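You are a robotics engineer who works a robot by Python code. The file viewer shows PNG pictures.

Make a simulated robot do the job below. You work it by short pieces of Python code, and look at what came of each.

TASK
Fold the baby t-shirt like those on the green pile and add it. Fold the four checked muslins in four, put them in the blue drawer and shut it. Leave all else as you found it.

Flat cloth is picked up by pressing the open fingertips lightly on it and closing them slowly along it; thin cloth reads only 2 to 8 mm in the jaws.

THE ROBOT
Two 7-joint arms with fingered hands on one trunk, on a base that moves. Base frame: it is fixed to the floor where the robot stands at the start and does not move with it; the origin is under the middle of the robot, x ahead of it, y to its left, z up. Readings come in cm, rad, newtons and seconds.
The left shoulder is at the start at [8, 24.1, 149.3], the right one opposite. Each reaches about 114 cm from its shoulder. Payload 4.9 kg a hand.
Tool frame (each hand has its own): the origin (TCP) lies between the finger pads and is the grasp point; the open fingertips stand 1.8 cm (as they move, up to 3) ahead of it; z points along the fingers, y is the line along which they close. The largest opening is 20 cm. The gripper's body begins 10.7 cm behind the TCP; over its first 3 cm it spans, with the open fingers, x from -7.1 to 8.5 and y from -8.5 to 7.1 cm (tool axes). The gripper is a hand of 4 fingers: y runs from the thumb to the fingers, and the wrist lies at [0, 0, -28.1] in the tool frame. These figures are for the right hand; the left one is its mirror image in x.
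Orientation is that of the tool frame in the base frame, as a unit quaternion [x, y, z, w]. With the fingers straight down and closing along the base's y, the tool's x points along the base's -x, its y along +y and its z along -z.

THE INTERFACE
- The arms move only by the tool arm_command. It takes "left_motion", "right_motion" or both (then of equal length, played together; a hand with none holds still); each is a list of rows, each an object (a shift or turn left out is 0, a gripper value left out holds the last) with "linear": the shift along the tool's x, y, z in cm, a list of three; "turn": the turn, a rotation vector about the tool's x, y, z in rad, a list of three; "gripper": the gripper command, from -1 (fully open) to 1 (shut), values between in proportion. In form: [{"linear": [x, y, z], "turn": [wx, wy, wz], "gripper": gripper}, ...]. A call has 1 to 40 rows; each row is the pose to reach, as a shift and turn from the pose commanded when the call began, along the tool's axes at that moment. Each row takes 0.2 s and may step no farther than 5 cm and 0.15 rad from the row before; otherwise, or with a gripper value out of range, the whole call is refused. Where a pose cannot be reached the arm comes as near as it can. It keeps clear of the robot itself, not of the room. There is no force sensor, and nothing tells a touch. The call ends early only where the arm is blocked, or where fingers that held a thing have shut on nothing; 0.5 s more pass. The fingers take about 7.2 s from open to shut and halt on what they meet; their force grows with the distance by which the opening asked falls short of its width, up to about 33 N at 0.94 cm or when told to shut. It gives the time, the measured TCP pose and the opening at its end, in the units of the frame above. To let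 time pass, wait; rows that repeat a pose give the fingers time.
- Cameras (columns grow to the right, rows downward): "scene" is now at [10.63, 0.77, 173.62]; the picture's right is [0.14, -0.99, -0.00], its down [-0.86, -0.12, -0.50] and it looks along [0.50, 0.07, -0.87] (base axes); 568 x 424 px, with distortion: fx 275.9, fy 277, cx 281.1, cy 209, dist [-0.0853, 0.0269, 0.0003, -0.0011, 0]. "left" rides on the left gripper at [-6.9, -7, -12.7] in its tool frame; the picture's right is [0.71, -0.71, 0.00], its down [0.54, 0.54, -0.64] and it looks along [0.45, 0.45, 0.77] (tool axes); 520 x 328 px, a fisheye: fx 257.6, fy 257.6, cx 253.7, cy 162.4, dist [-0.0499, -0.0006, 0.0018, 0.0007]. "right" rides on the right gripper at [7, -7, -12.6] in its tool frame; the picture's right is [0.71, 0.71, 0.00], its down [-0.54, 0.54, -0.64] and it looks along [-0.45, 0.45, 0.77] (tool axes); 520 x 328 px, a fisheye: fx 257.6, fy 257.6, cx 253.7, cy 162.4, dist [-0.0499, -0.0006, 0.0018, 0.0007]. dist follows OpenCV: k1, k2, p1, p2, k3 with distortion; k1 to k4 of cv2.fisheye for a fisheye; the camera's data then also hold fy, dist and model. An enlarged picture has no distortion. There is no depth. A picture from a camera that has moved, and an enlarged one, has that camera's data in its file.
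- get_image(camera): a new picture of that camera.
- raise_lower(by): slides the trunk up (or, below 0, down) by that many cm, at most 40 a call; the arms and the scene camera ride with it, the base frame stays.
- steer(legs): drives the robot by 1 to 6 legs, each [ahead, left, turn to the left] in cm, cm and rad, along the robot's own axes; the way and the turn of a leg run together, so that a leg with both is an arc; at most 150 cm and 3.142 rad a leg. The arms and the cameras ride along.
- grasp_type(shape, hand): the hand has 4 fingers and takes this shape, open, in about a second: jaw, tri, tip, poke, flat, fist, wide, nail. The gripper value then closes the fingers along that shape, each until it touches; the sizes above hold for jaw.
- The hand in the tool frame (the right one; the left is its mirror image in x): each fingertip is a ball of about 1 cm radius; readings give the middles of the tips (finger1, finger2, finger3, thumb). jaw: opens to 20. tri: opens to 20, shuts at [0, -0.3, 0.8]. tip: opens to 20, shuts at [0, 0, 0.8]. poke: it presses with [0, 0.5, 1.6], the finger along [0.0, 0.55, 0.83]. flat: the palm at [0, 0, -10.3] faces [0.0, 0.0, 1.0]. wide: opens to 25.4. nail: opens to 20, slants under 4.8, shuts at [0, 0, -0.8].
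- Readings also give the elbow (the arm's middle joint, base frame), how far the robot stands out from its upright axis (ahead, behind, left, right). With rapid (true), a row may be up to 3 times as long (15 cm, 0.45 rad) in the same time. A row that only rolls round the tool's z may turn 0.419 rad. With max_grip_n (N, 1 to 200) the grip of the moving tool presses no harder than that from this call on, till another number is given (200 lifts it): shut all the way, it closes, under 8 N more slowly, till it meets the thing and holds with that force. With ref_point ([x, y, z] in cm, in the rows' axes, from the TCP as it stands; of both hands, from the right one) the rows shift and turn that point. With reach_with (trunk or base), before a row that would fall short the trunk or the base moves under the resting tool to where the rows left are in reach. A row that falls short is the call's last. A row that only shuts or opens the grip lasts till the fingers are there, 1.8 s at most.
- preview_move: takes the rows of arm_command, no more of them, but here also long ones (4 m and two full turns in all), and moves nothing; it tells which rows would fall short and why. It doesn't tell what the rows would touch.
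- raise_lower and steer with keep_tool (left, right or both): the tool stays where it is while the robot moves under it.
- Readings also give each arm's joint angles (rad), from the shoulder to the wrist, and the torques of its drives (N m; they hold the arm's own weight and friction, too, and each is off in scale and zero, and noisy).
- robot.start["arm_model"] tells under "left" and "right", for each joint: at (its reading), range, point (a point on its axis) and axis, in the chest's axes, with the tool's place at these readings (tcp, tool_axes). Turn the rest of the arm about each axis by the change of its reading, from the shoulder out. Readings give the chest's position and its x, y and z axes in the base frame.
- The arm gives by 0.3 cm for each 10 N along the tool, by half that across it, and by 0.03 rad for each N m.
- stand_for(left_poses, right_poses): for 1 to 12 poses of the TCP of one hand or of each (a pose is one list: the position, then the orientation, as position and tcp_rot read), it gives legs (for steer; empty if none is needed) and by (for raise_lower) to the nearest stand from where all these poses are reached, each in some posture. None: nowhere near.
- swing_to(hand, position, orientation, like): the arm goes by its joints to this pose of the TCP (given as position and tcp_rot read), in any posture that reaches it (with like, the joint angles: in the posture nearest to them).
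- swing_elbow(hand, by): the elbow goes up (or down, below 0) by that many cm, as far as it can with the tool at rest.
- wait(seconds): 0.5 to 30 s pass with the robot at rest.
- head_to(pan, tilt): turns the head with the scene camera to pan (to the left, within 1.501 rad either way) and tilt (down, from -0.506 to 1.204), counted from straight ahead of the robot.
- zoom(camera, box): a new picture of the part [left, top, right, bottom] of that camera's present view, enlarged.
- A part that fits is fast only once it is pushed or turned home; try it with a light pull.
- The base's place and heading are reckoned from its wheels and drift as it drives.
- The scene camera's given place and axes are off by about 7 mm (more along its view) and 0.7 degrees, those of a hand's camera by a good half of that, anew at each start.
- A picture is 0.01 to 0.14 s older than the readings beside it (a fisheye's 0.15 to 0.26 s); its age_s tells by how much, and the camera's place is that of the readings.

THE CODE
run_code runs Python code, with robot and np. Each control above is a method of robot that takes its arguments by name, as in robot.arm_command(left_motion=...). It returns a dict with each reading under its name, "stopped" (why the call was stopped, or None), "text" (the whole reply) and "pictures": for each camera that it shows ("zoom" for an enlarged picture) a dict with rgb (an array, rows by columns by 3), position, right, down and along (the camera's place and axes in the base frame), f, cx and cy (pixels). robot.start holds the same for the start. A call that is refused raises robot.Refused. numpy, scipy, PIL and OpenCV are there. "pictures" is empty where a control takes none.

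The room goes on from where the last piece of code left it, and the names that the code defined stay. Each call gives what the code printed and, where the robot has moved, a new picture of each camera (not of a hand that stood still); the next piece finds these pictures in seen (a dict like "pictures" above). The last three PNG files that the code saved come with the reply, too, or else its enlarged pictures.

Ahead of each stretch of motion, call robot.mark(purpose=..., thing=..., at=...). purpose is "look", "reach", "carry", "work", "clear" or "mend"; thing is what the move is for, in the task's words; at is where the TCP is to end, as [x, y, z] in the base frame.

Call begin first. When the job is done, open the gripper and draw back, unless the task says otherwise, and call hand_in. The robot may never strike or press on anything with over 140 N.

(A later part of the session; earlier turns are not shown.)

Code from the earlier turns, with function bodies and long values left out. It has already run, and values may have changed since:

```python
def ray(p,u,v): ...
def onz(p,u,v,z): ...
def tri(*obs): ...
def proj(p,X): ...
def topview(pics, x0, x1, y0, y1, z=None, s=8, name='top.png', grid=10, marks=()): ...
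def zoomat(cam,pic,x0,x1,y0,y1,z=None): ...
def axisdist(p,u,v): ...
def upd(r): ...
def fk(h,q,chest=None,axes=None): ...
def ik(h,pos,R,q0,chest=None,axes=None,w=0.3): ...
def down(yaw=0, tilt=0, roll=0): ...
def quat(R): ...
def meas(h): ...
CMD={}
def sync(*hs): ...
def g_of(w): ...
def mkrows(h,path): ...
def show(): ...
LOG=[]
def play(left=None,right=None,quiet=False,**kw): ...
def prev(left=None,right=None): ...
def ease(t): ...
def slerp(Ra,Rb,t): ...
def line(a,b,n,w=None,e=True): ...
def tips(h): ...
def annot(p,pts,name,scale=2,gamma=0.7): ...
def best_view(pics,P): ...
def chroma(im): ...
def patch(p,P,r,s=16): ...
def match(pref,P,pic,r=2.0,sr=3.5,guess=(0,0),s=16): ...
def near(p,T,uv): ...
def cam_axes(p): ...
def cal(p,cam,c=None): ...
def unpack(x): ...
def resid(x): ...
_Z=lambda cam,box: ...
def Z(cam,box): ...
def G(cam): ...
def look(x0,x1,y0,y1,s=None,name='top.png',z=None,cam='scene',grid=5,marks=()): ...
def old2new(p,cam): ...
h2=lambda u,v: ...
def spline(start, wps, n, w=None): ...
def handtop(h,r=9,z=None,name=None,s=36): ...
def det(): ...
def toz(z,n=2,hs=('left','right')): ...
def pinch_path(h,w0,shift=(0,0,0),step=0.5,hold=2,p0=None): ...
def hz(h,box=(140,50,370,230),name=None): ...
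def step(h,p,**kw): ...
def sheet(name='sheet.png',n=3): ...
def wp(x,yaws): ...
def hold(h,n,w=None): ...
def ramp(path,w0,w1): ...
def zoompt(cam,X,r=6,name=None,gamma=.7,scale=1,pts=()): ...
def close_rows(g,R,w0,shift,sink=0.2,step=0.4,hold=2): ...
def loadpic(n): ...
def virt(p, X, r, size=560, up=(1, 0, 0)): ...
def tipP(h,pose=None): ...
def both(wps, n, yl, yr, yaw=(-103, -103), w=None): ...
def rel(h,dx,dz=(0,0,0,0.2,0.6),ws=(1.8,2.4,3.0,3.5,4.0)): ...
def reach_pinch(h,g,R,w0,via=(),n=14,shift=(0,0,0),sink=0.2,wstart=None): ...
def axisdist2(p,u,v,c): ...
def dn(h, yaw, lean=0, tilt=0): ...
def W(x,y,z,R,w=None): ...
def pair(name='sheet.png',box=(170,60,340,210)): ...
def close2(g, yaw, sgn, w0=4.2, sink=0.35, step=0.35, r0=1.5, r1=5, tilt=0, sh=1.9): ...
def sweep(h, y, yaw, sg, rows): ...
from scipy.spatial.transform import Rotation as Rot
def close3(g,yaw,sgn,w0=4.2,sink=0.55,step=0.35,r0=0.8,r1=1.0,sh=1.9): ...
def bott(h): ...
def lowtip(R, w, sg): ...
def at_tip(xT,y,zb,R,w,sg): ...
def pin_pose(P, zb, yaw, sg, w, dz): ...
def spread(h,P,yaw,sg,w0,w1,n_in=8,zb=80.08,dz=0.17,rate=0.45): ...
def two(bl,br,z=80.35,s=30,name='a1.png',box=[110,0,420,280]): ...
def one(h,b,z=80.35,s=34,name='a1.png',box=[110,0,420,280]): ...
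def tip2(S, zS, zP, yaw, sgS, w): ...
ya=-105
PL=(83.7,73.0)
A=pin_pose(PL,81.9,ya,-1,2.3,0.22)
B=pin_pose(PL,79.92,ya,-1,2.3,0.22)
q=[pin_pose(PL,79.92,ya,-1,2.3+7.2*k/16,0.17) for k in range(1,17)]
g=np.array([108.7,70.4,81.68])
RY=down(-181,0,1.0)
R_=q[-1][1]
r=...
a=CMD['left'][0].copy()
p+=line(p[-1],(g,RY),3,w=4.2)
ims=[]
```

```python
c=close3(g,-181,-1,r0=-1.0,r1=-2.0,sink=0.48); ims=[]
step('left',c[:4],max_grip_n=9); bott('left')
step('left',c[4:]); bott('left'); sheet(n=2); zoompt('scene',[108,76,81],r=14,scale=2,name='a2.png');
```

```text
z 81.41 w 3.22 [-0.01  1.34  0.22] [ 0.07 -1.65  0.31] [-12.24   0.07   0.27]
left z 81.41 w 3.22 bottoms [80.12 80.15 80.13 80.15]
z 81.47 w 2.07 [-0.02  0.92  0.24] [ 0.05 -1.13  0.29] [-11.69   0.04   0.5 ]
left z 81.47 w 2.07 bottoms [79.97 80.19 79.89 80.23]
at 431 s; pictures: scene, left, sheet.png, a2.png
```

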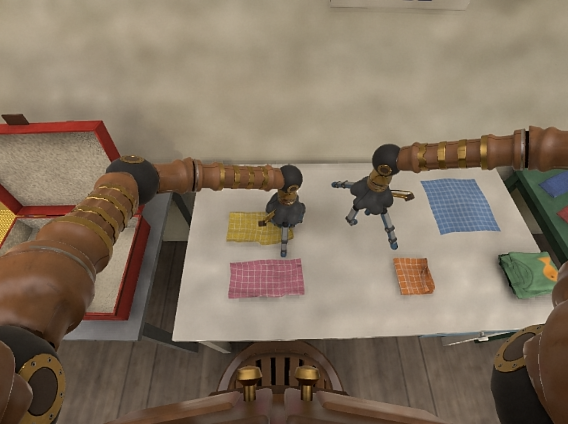

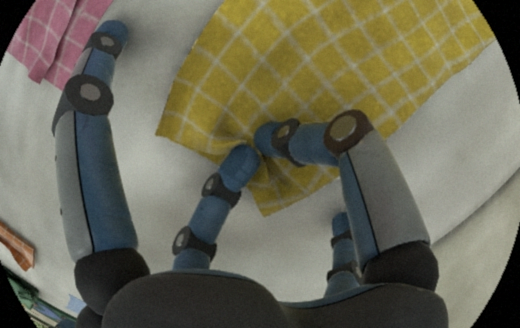

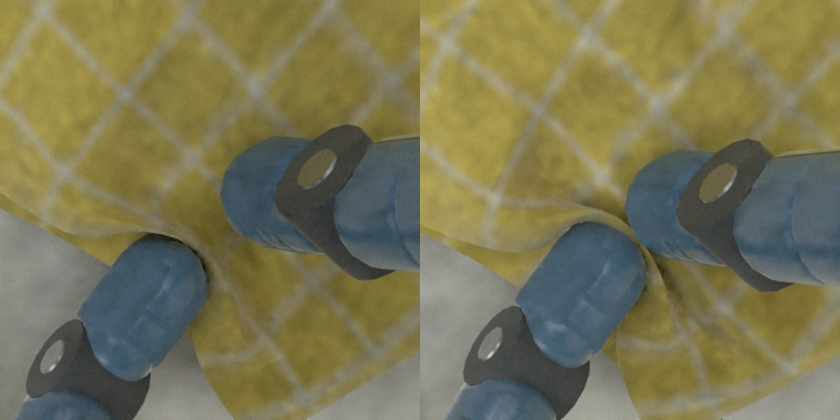

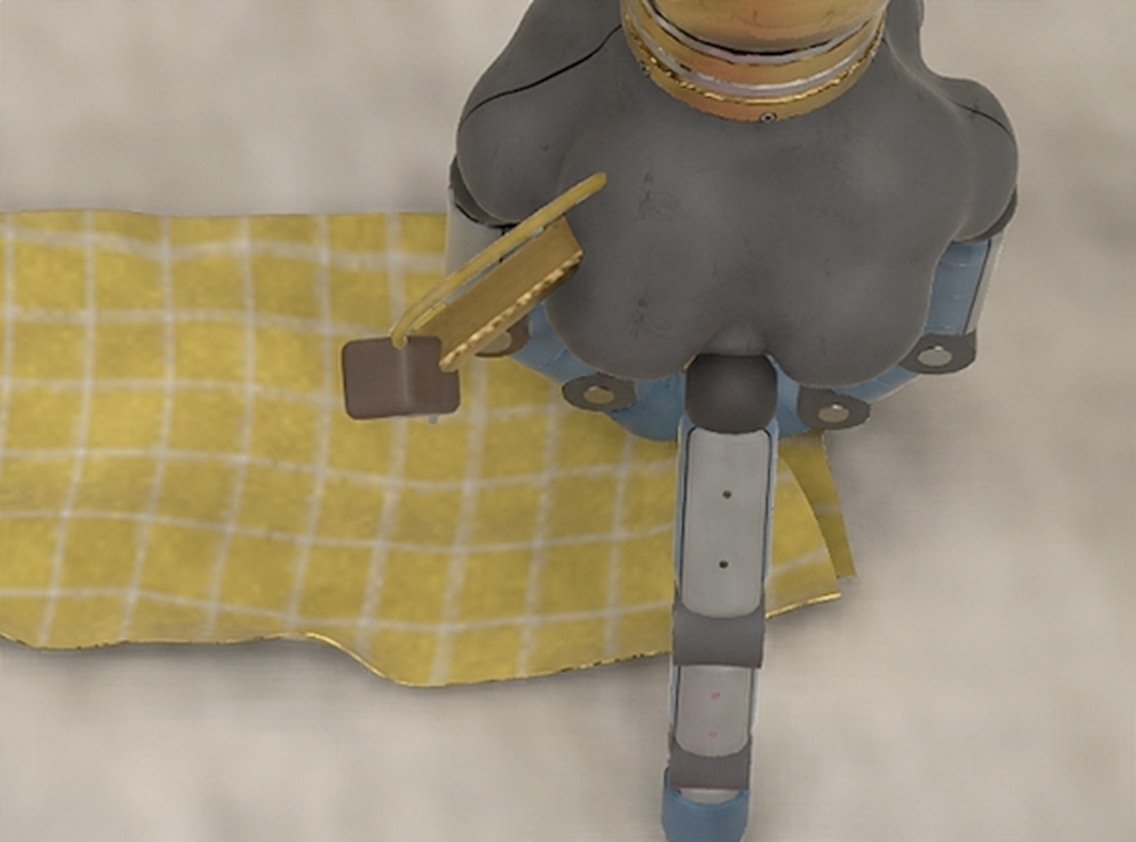

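```python
a=CMD['left'][0].copy()
robot.mark(purpose='work',thing='yellow muslin',at=[108.8,91,83])
p=spline(CMD['left'],[(a+[0,0.6,2.6],down(-181,0,0)),(a+[0,2.2,5.0],down(-181,0,-4))],6)
play(left=p,quiet=True); det(); zoompt('left',meas('left')[0]+[0,0,-2],r=7,scale=2,name='a1.png'); zoompt('scene',[108,76,82],r=14,scale=2,name='a2.png'); zoompt('right',[108,72,82],r=9,scale=2,name='a3.png');
```

```text
left cmd z 86.20 meas z 86.19 w 1.22 tips [0.04 0.76 0.35] [ 0.01 -1.14  0.48] tq [-0.06 30.98 12.78  5.19 -0.09 -0.08  0.1 ]
  right cmd z 93.00 meas z 92.96 w 4.22 tips [-0.02  3.06  0.87] [-0.01 -3.03  0.76] tq [-0.86 26.29 13.28  1.31  0.11  0.18  0.21]
at 433 s; pictures: scene, left, a1.png, a2.png, a3.png
```

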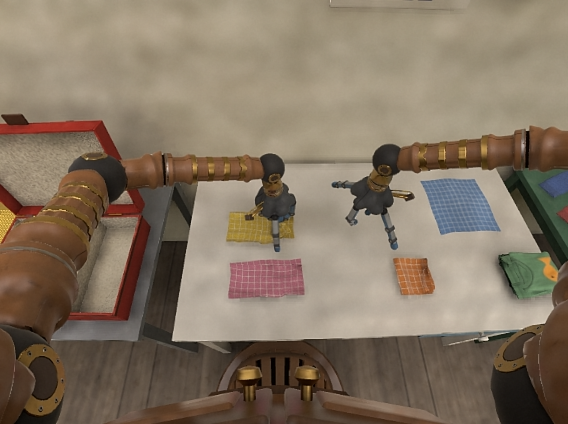

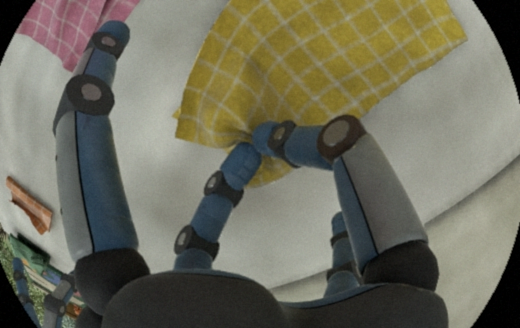

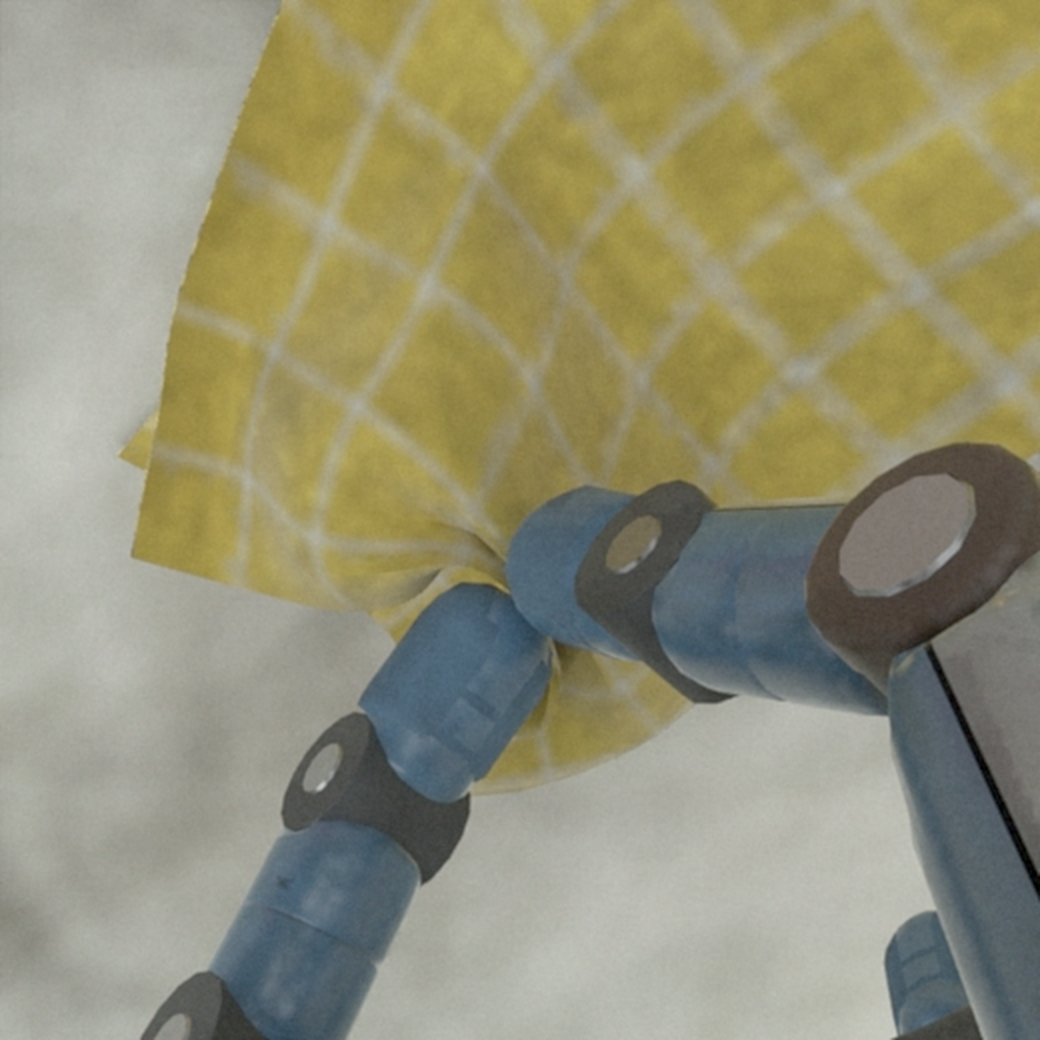

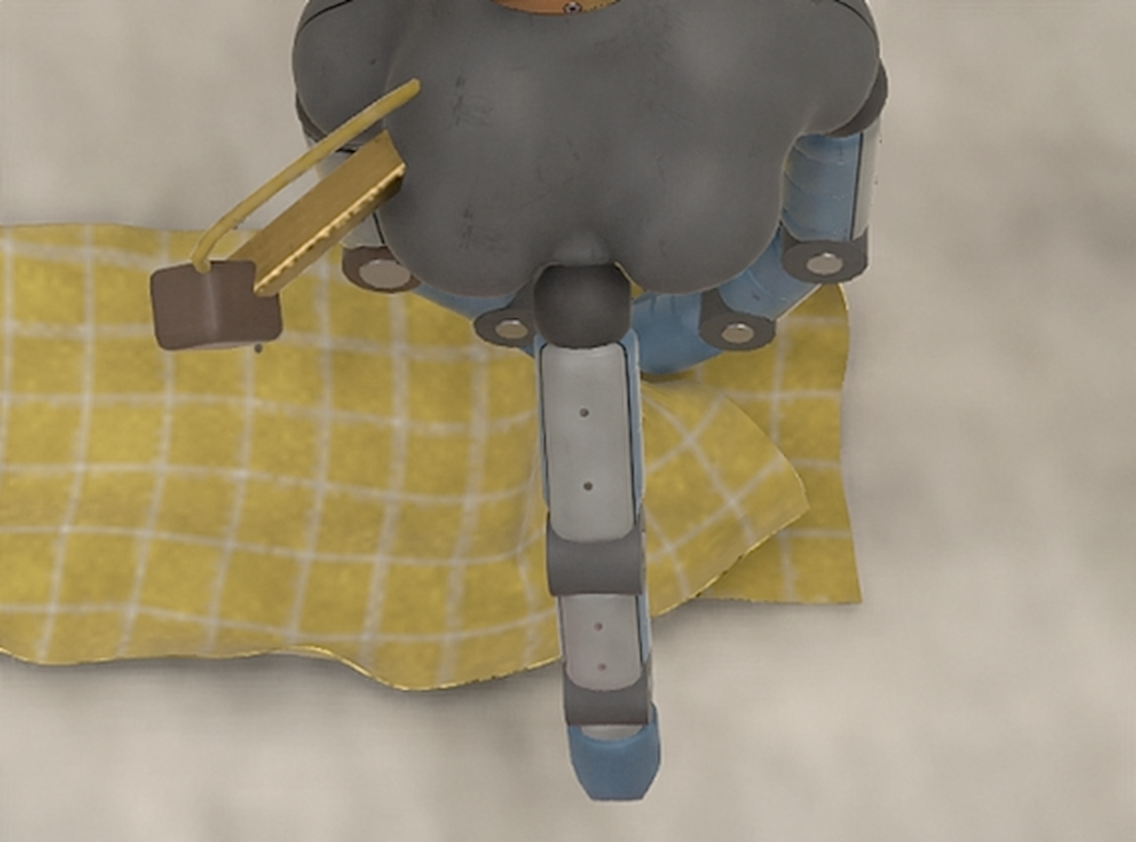

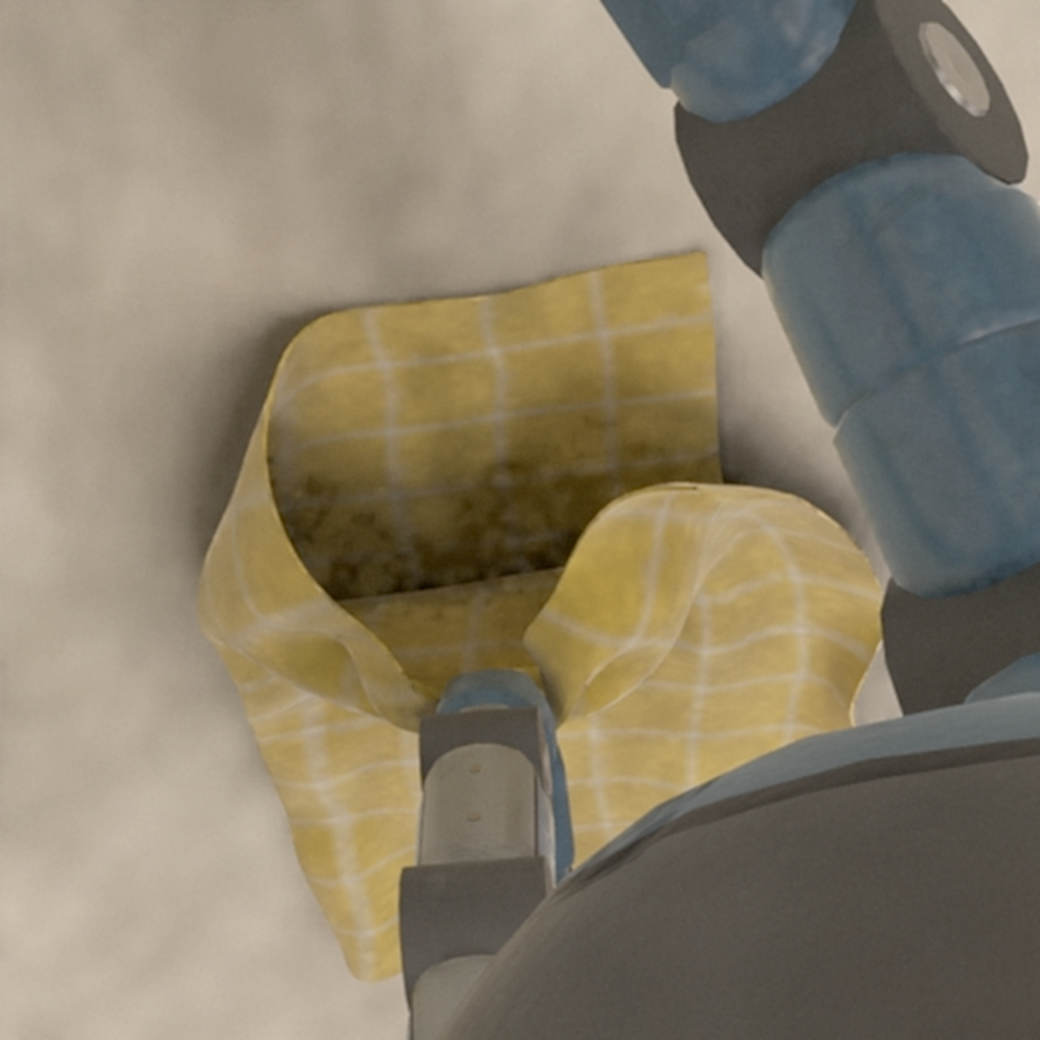

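```python
robot.mark(purpose='mend',thing='yellow muslin',at=g.tolist())
p=spline(CMD['left'],[(a+[0,0.7,2.8],down(-181,0,0)),(a+[0,0.3,1.2],down(-181,0,0))],6)
IN=(108.75,73.7)
p+=[pin_pose(IN,80.6,-181,-1,w,0.5) for w in(1.6,2.1,2.6,3.1,3.6,4.1,4.5)]
p[6]=(p[5][0],p[5][1],1.8); p[7]=(p[7][0]*0.5+p[5][0]*0.5,p[7][1],2.1)
play(left=p,quiet=True); bott('left'); print(tips('left')[[1,3]])
zoompt('left',meas('left')[0]+[0,0,-2],r=7,scale=2,name='a1.png'); zoompt('right',[108,71,81],r=9,scale=2,name='a3.png'); one('left',(98,120,62,88),name='a2.png',z=80.2)
```

```text
left z 82.60 w 4.62 bottoms [82.87 81.06 82.8  80.49]
[[108.69  67.24  82.06]
 [108.81  73.7   81.49]]
at 436 s; pictures: scene, left, a1.png, a3.png, a2.png
```

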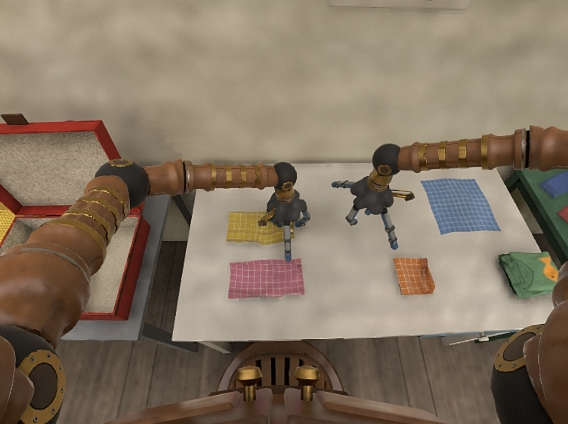

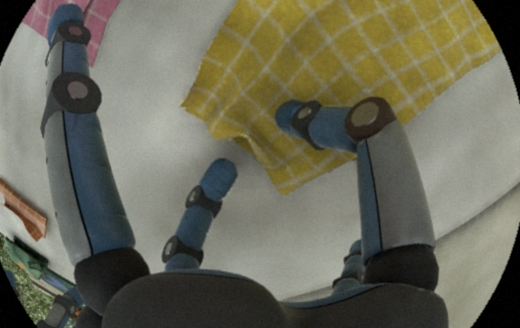

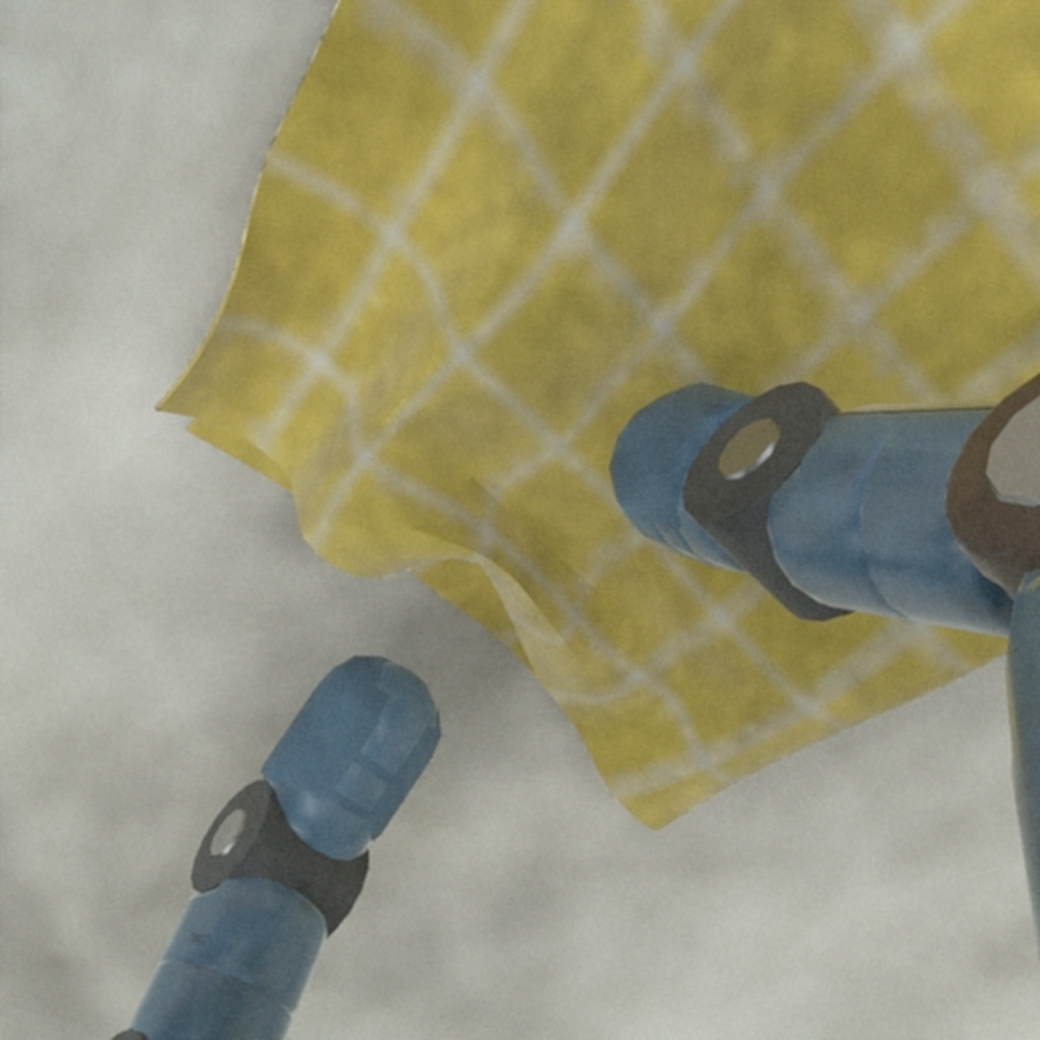

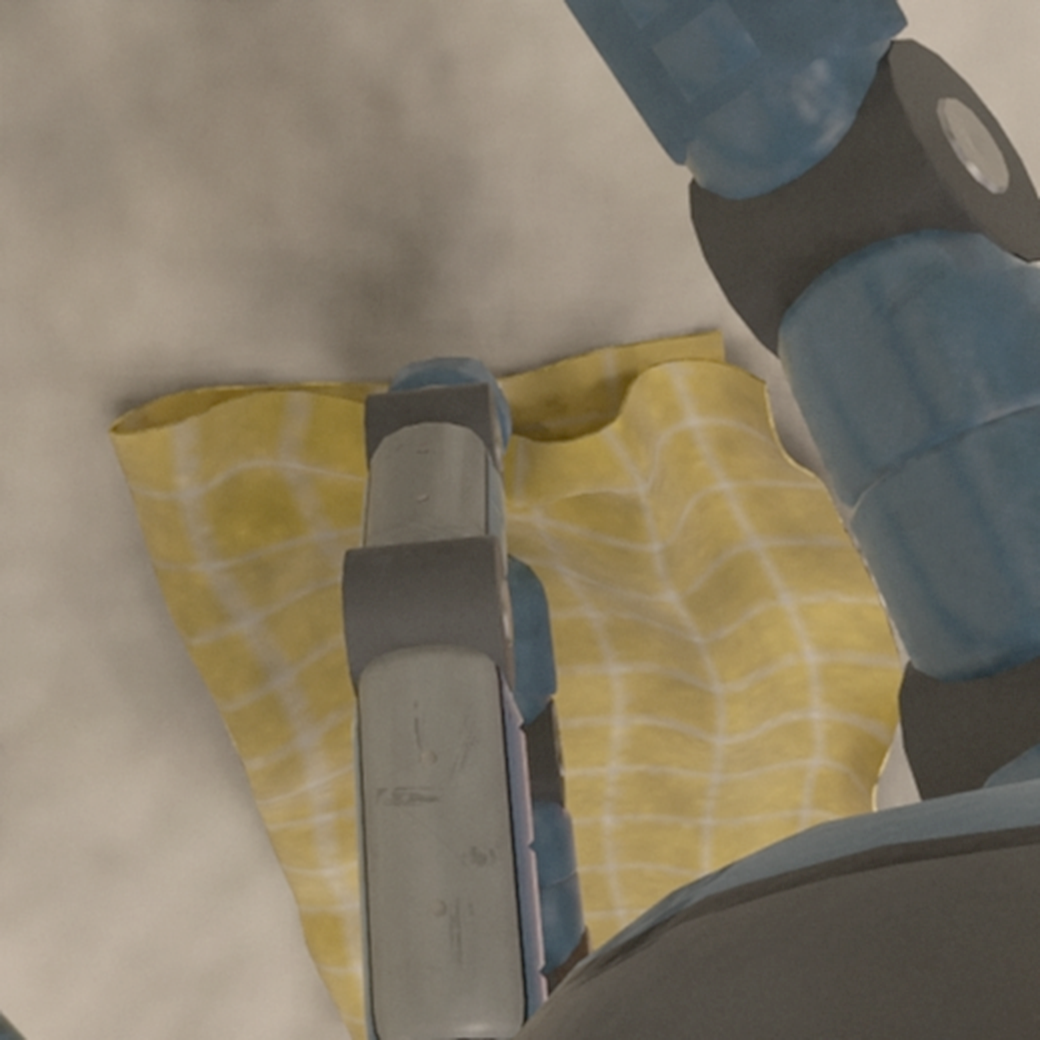

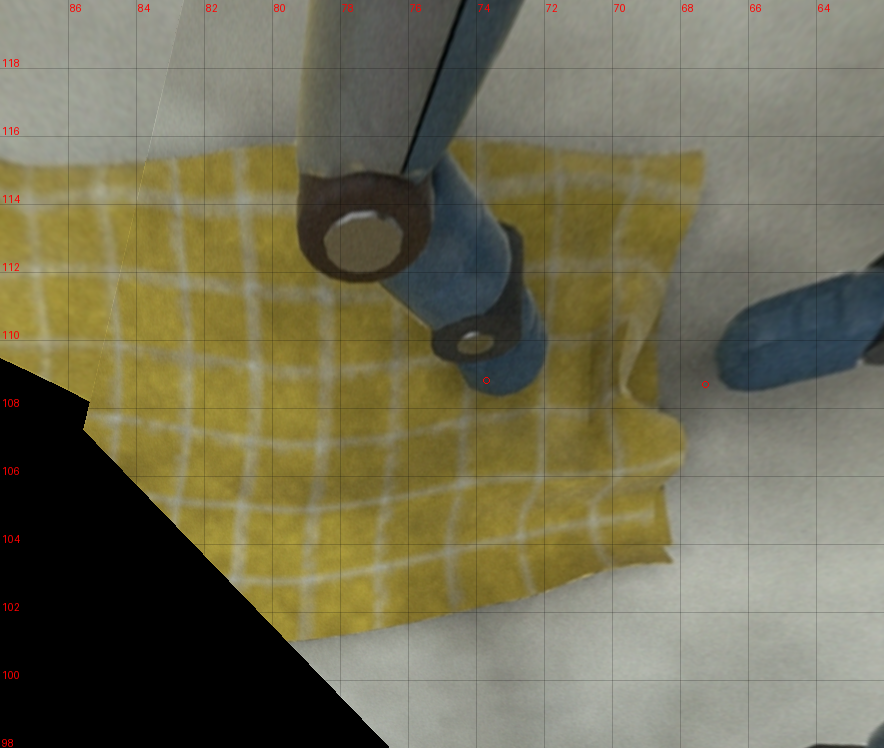

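```python
g=np.array([109.1,70.7,81.62]); RY=down(-181,0,1.8)
c=close3(g,-181,-1,r0=-1.8,r1=-4.0,sink=0.48); ims=[]
step('left',line(CMD['left'],(g,RY),3,w=4.2)+c[:3],max_grip_n=10); bott('left'); sheet(n=1); zoompt('right',[108,71,81],r=9,scale=2,name='a3.png');
```

```text
z 81.34 w 3.63 [0.03 1.53 0.2 ] [ 0.05 -1.76  0.22] [-13.31   0.    -0.29]
left z 81.34 w 3.63 bottoms [80.64 80.06 80.45 80.21]
at 438 s; pictures: scene, left, sheet.png, a3.png
```

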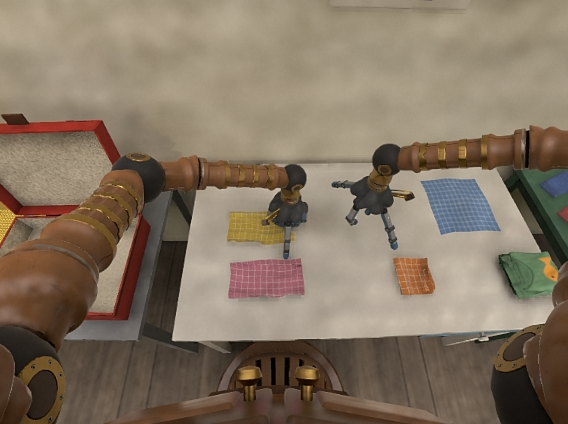

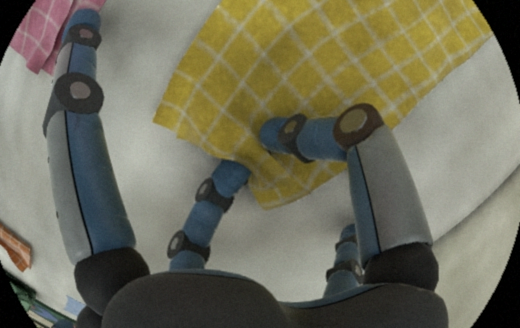

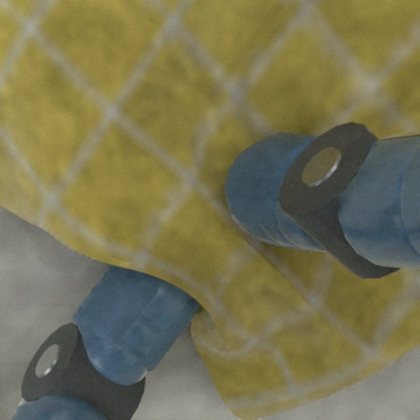

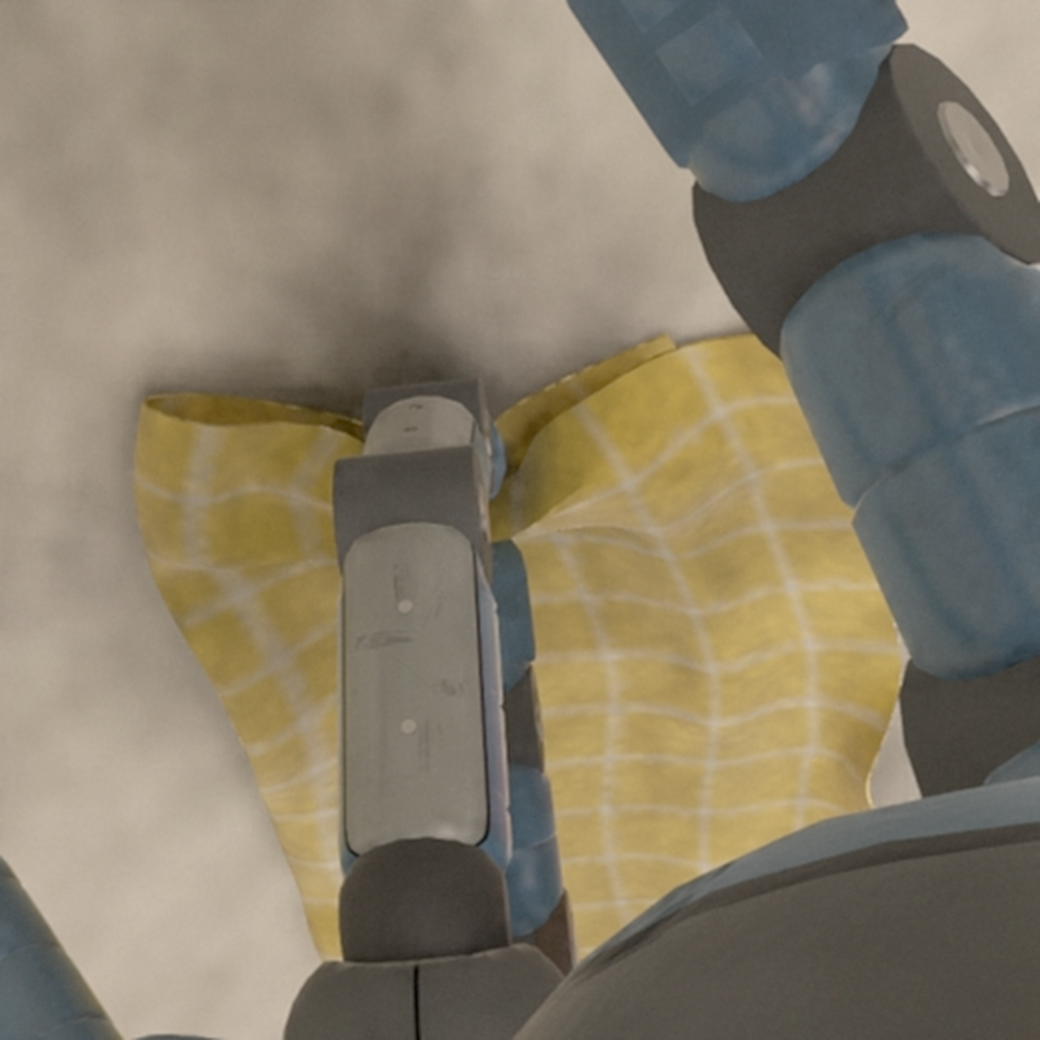

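```python
step('left',c[3:]); bott('left')
a=CMD['left'][0].copy()
robot.mark(purpose='work',thing='yellow muslin',at=[108.8,91,83])
p=spline(CMD['left'],[(a+[0,0.6,2.6],down(-181,0,0)),(a+[0,2.2,5.0],down(-181,0,-4))],6)
step('left',p); sheet(n=3); zoompt('scene',[108,76,82],r=14,scale=2,name='a2.png'); zoompt('right',[108,72,82],r=9,scale=2,name='a3.png');
```

```text
z 81.50 w 2.59 [0.02 1.41 0.47] [ 0.08 -1.51  0.32] [-11.62   0.02   0.5 ]
left z 81.50 w 2.59 bottoms [80.03 79.94 79.9  80.27]
z 86.17 w 2.37 [0.1  1.39 0.4 ] [ 0.   -1.44  0.41] [-11.62   0.02   0.5 ]
at 442 s; pictures: scene, left, sheet.png, a2.png, a3.png
```

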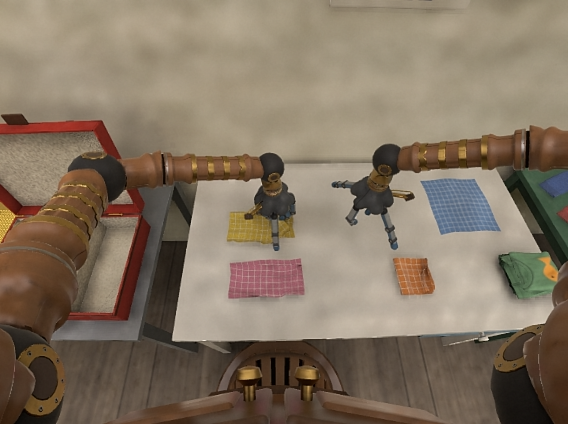

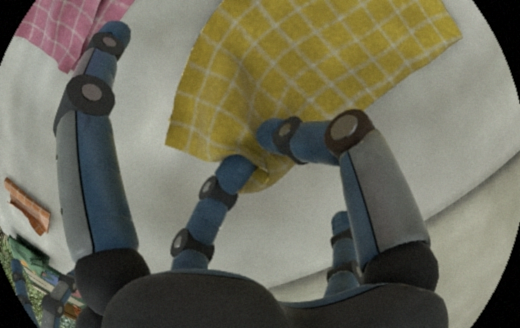

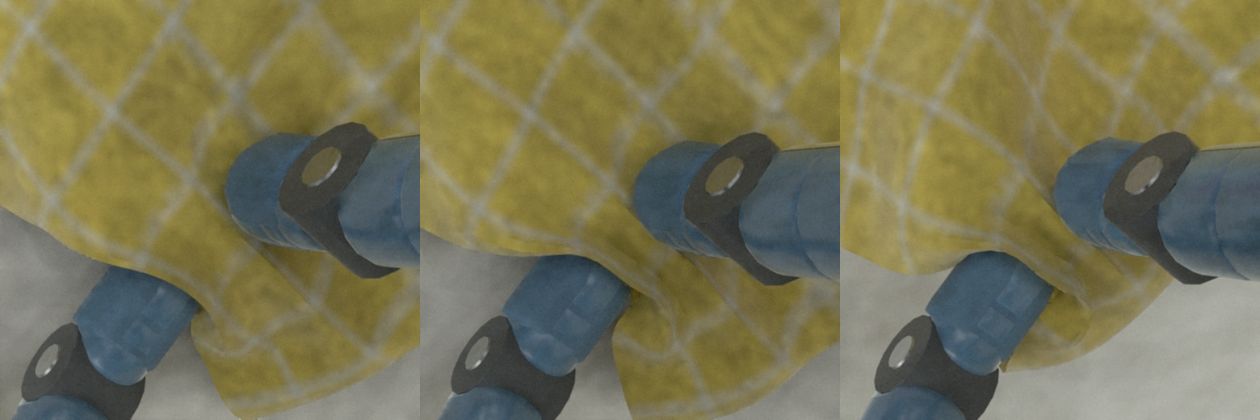

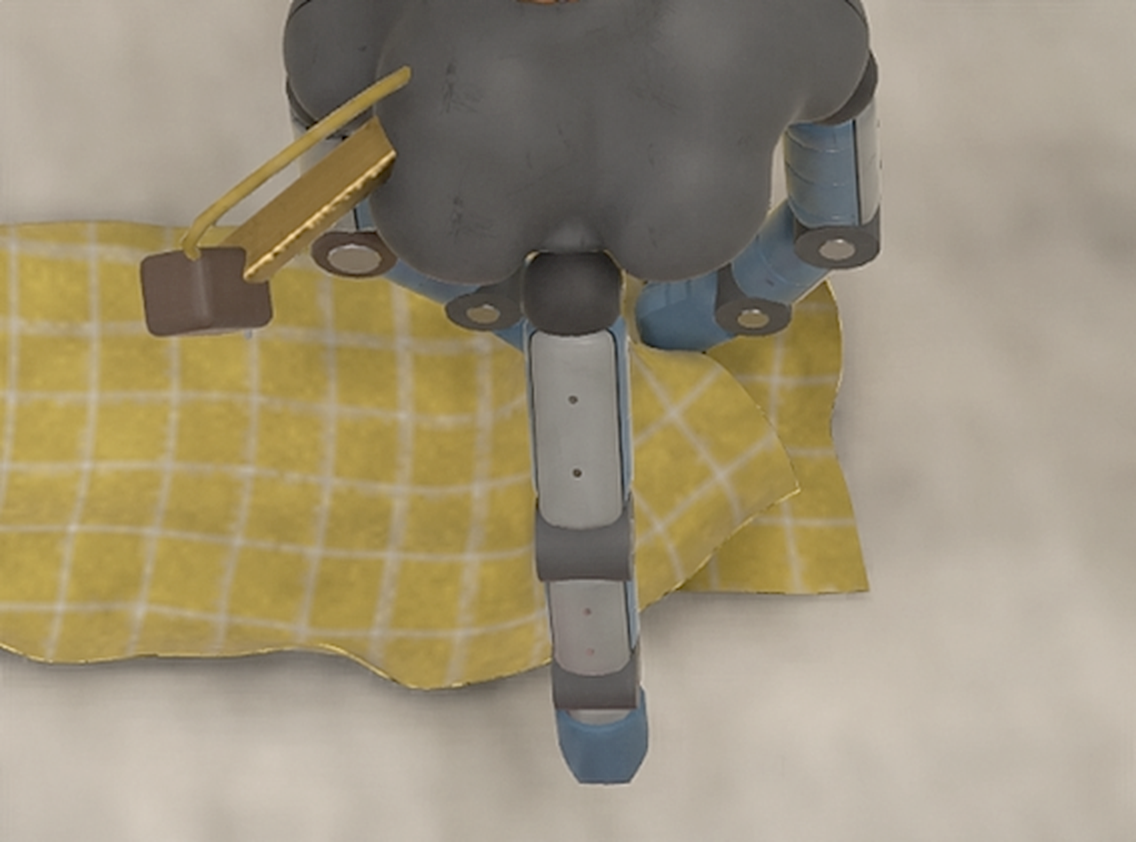

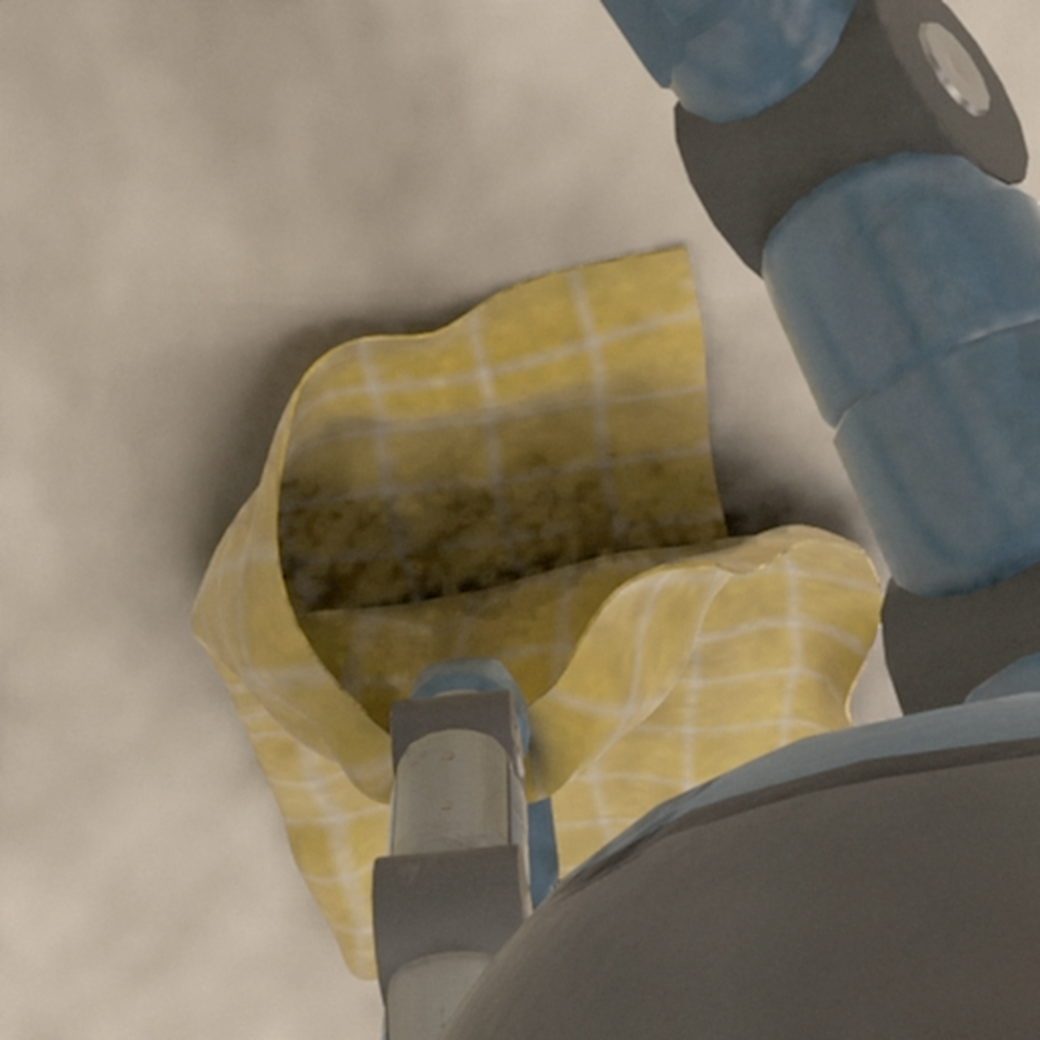

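```python
for L in LOG:
    if 270<L['clock']<308 or L['clock']>426:
        h='right' if L['clock']<400 else 'left'
        p=np.array(L[h+'_position']); R=Rot.from_quat(L[h+'_tcp_rot']).as_matrix(); T=np.array(L[h+'_fingertips'])
        W_=(p+T@R.T)
        print(L['clock'],h,p,'w',L[h+'_width'],'bottoms',(W_[:,2]-1).round(2),'tip y',W_[[1,3],1].round(2),'gap',round(T[1,1]-T[3,1],2))
zoompt('left',meas('left')[0]+[0,0,-1],r=3.5,scale=2,name='a1.png');
```

```text
271.6 right [85.   10.03 94.97] w 4.44 bottoms [95.19 93.16 95.26 93.19] tip y [12.51  7.55] gap 6.42
278.7 right [88.36 29.2  81.55] w 1.96 bottoms [80.2  80.32 79.96 80.26] tip y [30.02 28.06] gap 1.97
280.7 right [88.42 29.   81.95] w 3.66 bottoms [82.26 80.04 82.27 80.16] tip y [31.67 26.26] gap 5.44
281.6 right [88.42 28.93 81.67] w 3.59 bottoms [81.13 80.16 81.09 80.18] tip y [30.86 26.75] gap 4.13
282.3 right [88.42 28.94 81.69] w 3.4 bottoms [80.32 80.18 80.3  80.18] tip y [30.87 26.81] gap 4.08
283.2 right [88.46 28.98 81.56] w 2.92 bottoms [80.01 80.28 79.98 80.14] tip y [30.38 27.32] gap 3.06
284.0 right [88.44 28.97 81.48] w 2.33 bottoms [79.9  80.35 79.93 80.19] tip y [29.82 27.76] gap 2.07
289.8 right [88.39 29.35 81.83] w 8.07 bottoms [80.97 80.18 80.87 80.18] tip y [33.72 24.59] gap 9.17
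293.3 right [88.38 30.   81.85] w 10.29 bottoms [81.59 80.14 81.32 80.12] tip y [35.76 24.07] gap 11.73
295.4 right [88.39 30.96 88.71] w 12.17 bottoms [89.05 86.85 88.94 86.87] tip y [38.07 23.88] gap 14.24
299.6 right [87.14 41.89 81.91] w 4.37 bottoms [82.1  80.17 81.77 80.17] tip y [44.89 39.05] gap 6.05
300.9 right [87.44 40.87 81.49] w 3.37 bottoms [80.96 80.33 80.49 80.16] tip y [42.39 39.14] gap 3.36
302.7 right [87.63 40.02 81.47] w 2.33 bottoms [79.98 80.28 80.07 80.14] tip y [40.99 38.91] gap 2.15
305.3 right [88.17 35.45 90.26] w 1.81 bottoms [88.72 89.21 88.64 88.68] tip y [36.22 34.3 ] gap 1.98
427.8 left [108.75  70.41  81.77] w 4.37 bottoms [81.95 80.16 81.59 80.23] tip y [67.65 73.22] gap 5.57
429.1 left [108.8   71.38  81.41] w 3.22 bottoms [80.12 80.15 80.13 80.15] tip y [70.05 73.04] gap 2.99
431.1 left [108.79  72.27  81.47] w 2.07 bottoms [79.97 80.19 79.89 80.23] tip y [71.36 73.41] gap 2.05
432.8 left [108.75  74.53  86.19] w 1.22 bottoms [84.71 84.89 84.58 84.63] tip y [73.75 75.63] gap 1.9
436.3 left [108.72  70.54  82.6 ] w 4.62 bottoms [82.87 81.06 82.8  80.49] tip y [67.24 73.7 ] gap 6.48
438.0 left [109.17  71.52  81.34] w 3.63 bottoms [80.64 80.06 80.45 80.21] tip y [70.   73.29] gap 3.29
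439.9 left [109.17  72.42  81.5 ] w 2.59 bottoms [80.03 79.94 79.9  80.27] tip y [71.04 73.95] gap 2.92
441.6 left [109.11  74.76  86.17] w 2.37 bottoms [84.64 84.86 84.66 84.67] tip y [73.34 76.17] gap 2.83
at 442 s; pictures: a1.png
```

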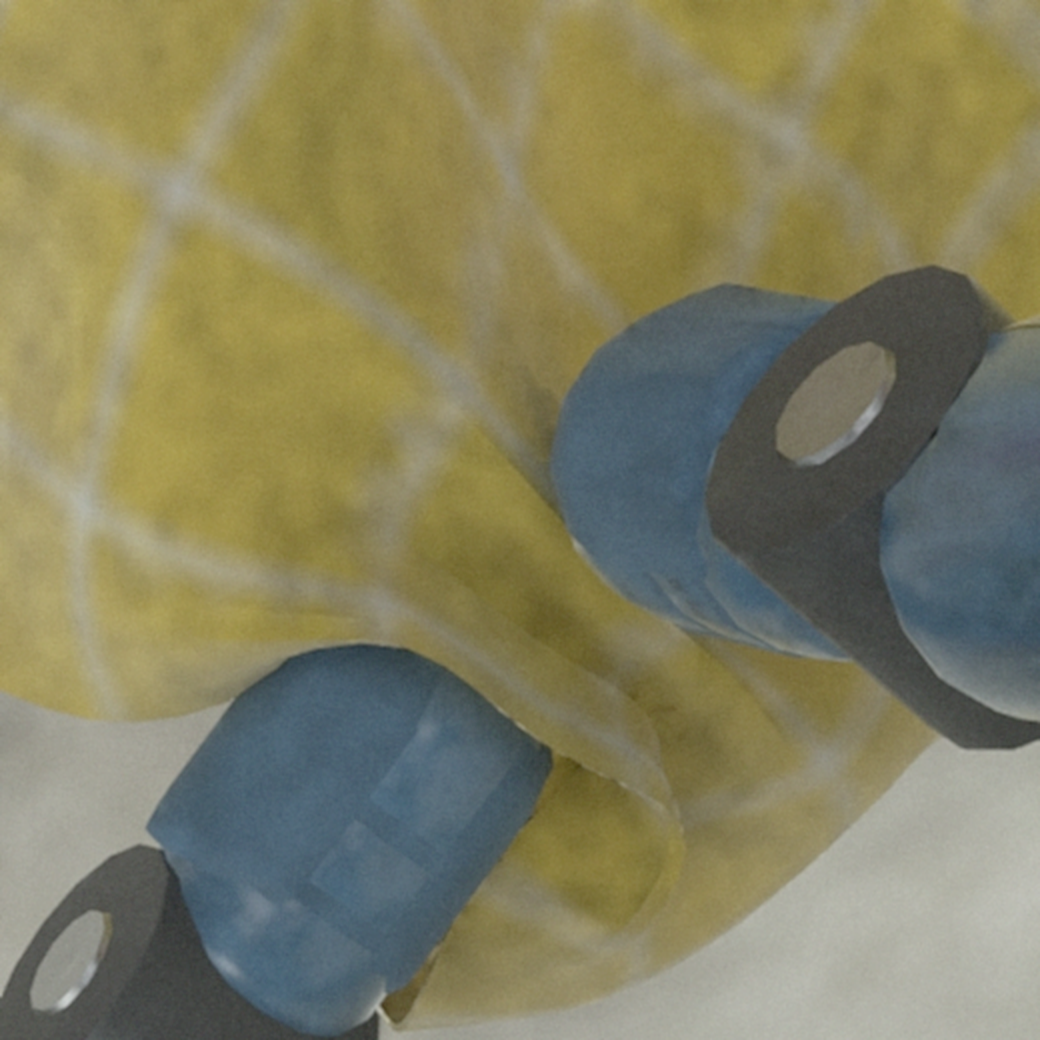

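```python
robot.mark(purpose='mend',thing='yellow muslin',at=[109,71.3,81.6])
p=spline(CMD['left'],[(a+[0,0.6,2.8],down(-181,0,0)),(a+[0,0.1,1.4],down(-181,0,0))],6)
b=p[-1][0]; g=np.array([109.1,71.2,81.62]); RY=down(-181,0,0)
p+=[(b+(g+[0,0,1.0]-b)*k/6,RY,2.4+2.9*k/6) for k in range(1,7)]
p+=line(p[-1],(g,RY),3,w=5.3)
c=close3(g,-181,-1,w0=5.3,r0=0.0,r1=0.0,sink=0.55,sh=2.45); ims=[]
step('left',p,max_grip_n=11); bott('left'); print(tips('left')[[1,3]])
step('left',c[:4]); bott('left'); print(tips('left')[[1,3]]); sheet(n=2); zoompt('right',[108,71,81],r=9,scale=2,name='a3.png');
```

```text
z 81.91 w 5.48 [0.06 3.61 0.83] [ 0.02 -3.58  0.76] [-14.64   0.    -1.28]
left z 81.91 w 5.48 bottoms [82.13 80.07 82.04 80.16]
[[109.14  67.65  81.07]
 [109.24  74.84  81.16]]
z 81.40 w 4.22 [-0.01  1.84  0.21] [ 0.06 -2.08  0.3 ] [-12.39  -0.04   0.14]
left z 81.40 w 4.22 bottoms [80.19 80.18 80.49 80.12]
[[109.17  70.32  81.18]
 [109.32  74.24  81.12]]
at 446 s; pictures: scene, left, sheet.png, a3.png
```

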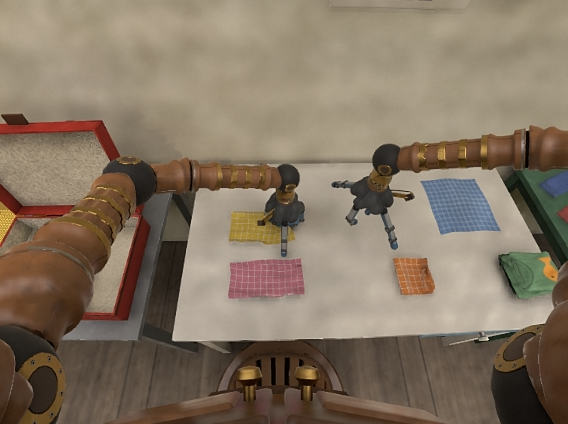

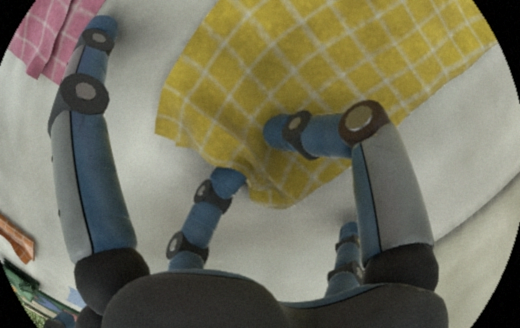

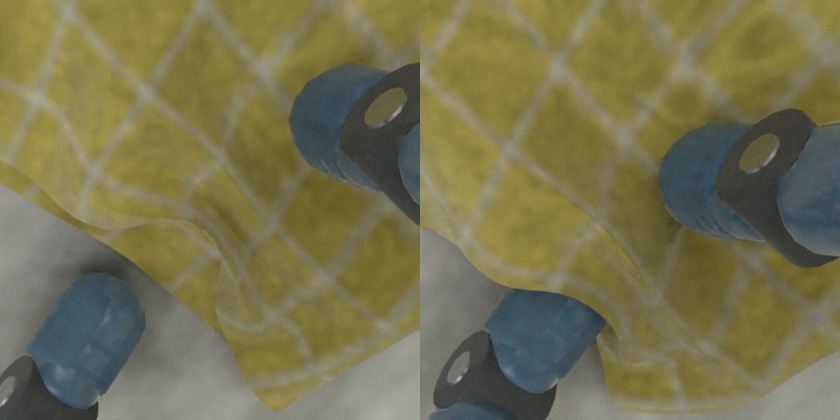

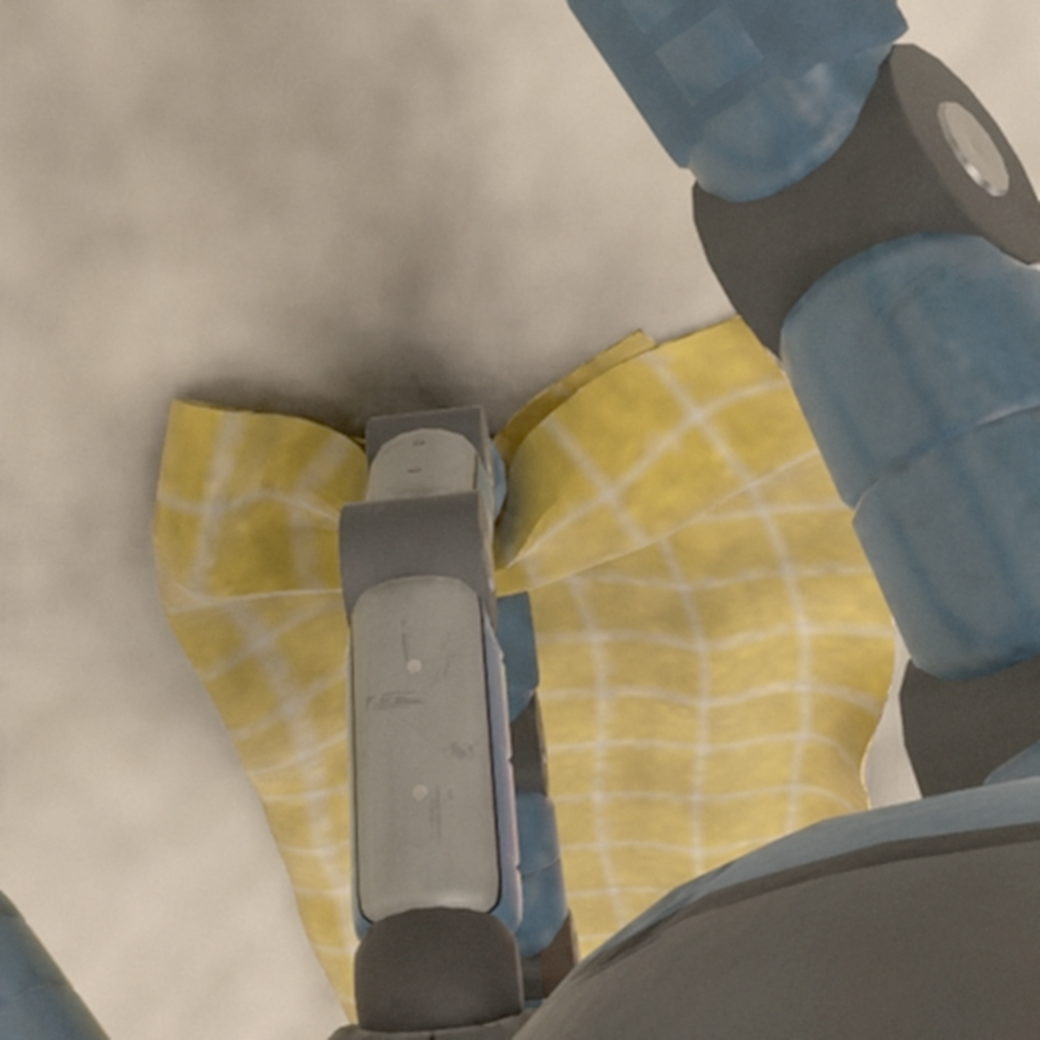

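```python
c2=[(p_+[0,0,-0.08],R_,w) for p_,R_,w in c[4:]]
step('left',c2); bott('left'); print(tips('left')[[1,3]]); zoompt('right',[108,71,81],r=9,scale=2,name='a1.png')
a=CMD['left'][0].copy()
robot.mark(purpose='work',thing='yellow muslin',at=[108.8,90,83])
p=spline(CMD['left'],[(a+[0,0.6,2.6],down(-181,0,0)),(a+[0,2.2,5.0],down(-181,0,-4))],6)
step('left',p); sheet(n=4); zoompt('right',[108,73,82],r=9,scale=2,name='a3.png');
```

```text
z 81.38 w 2.15 [0.03 0.96 0.34] [-0.11 -1.02  0.14] [-11.81   0.12   0.46]
left z 81.38 w 2.15 bottoms [79.92 80.04 79.84 80.24]
[[109.21  72.57  81.04]
 [109.11  74.55  81.24]]
z 85.99 w 1.7 [0.01 0.82 0.29] [-0.06 -1.14  0.47] [-11.61   0.03   0.62]
at 451 s; pictures: scene, left, a1.png, sheet.png, a3.png
```

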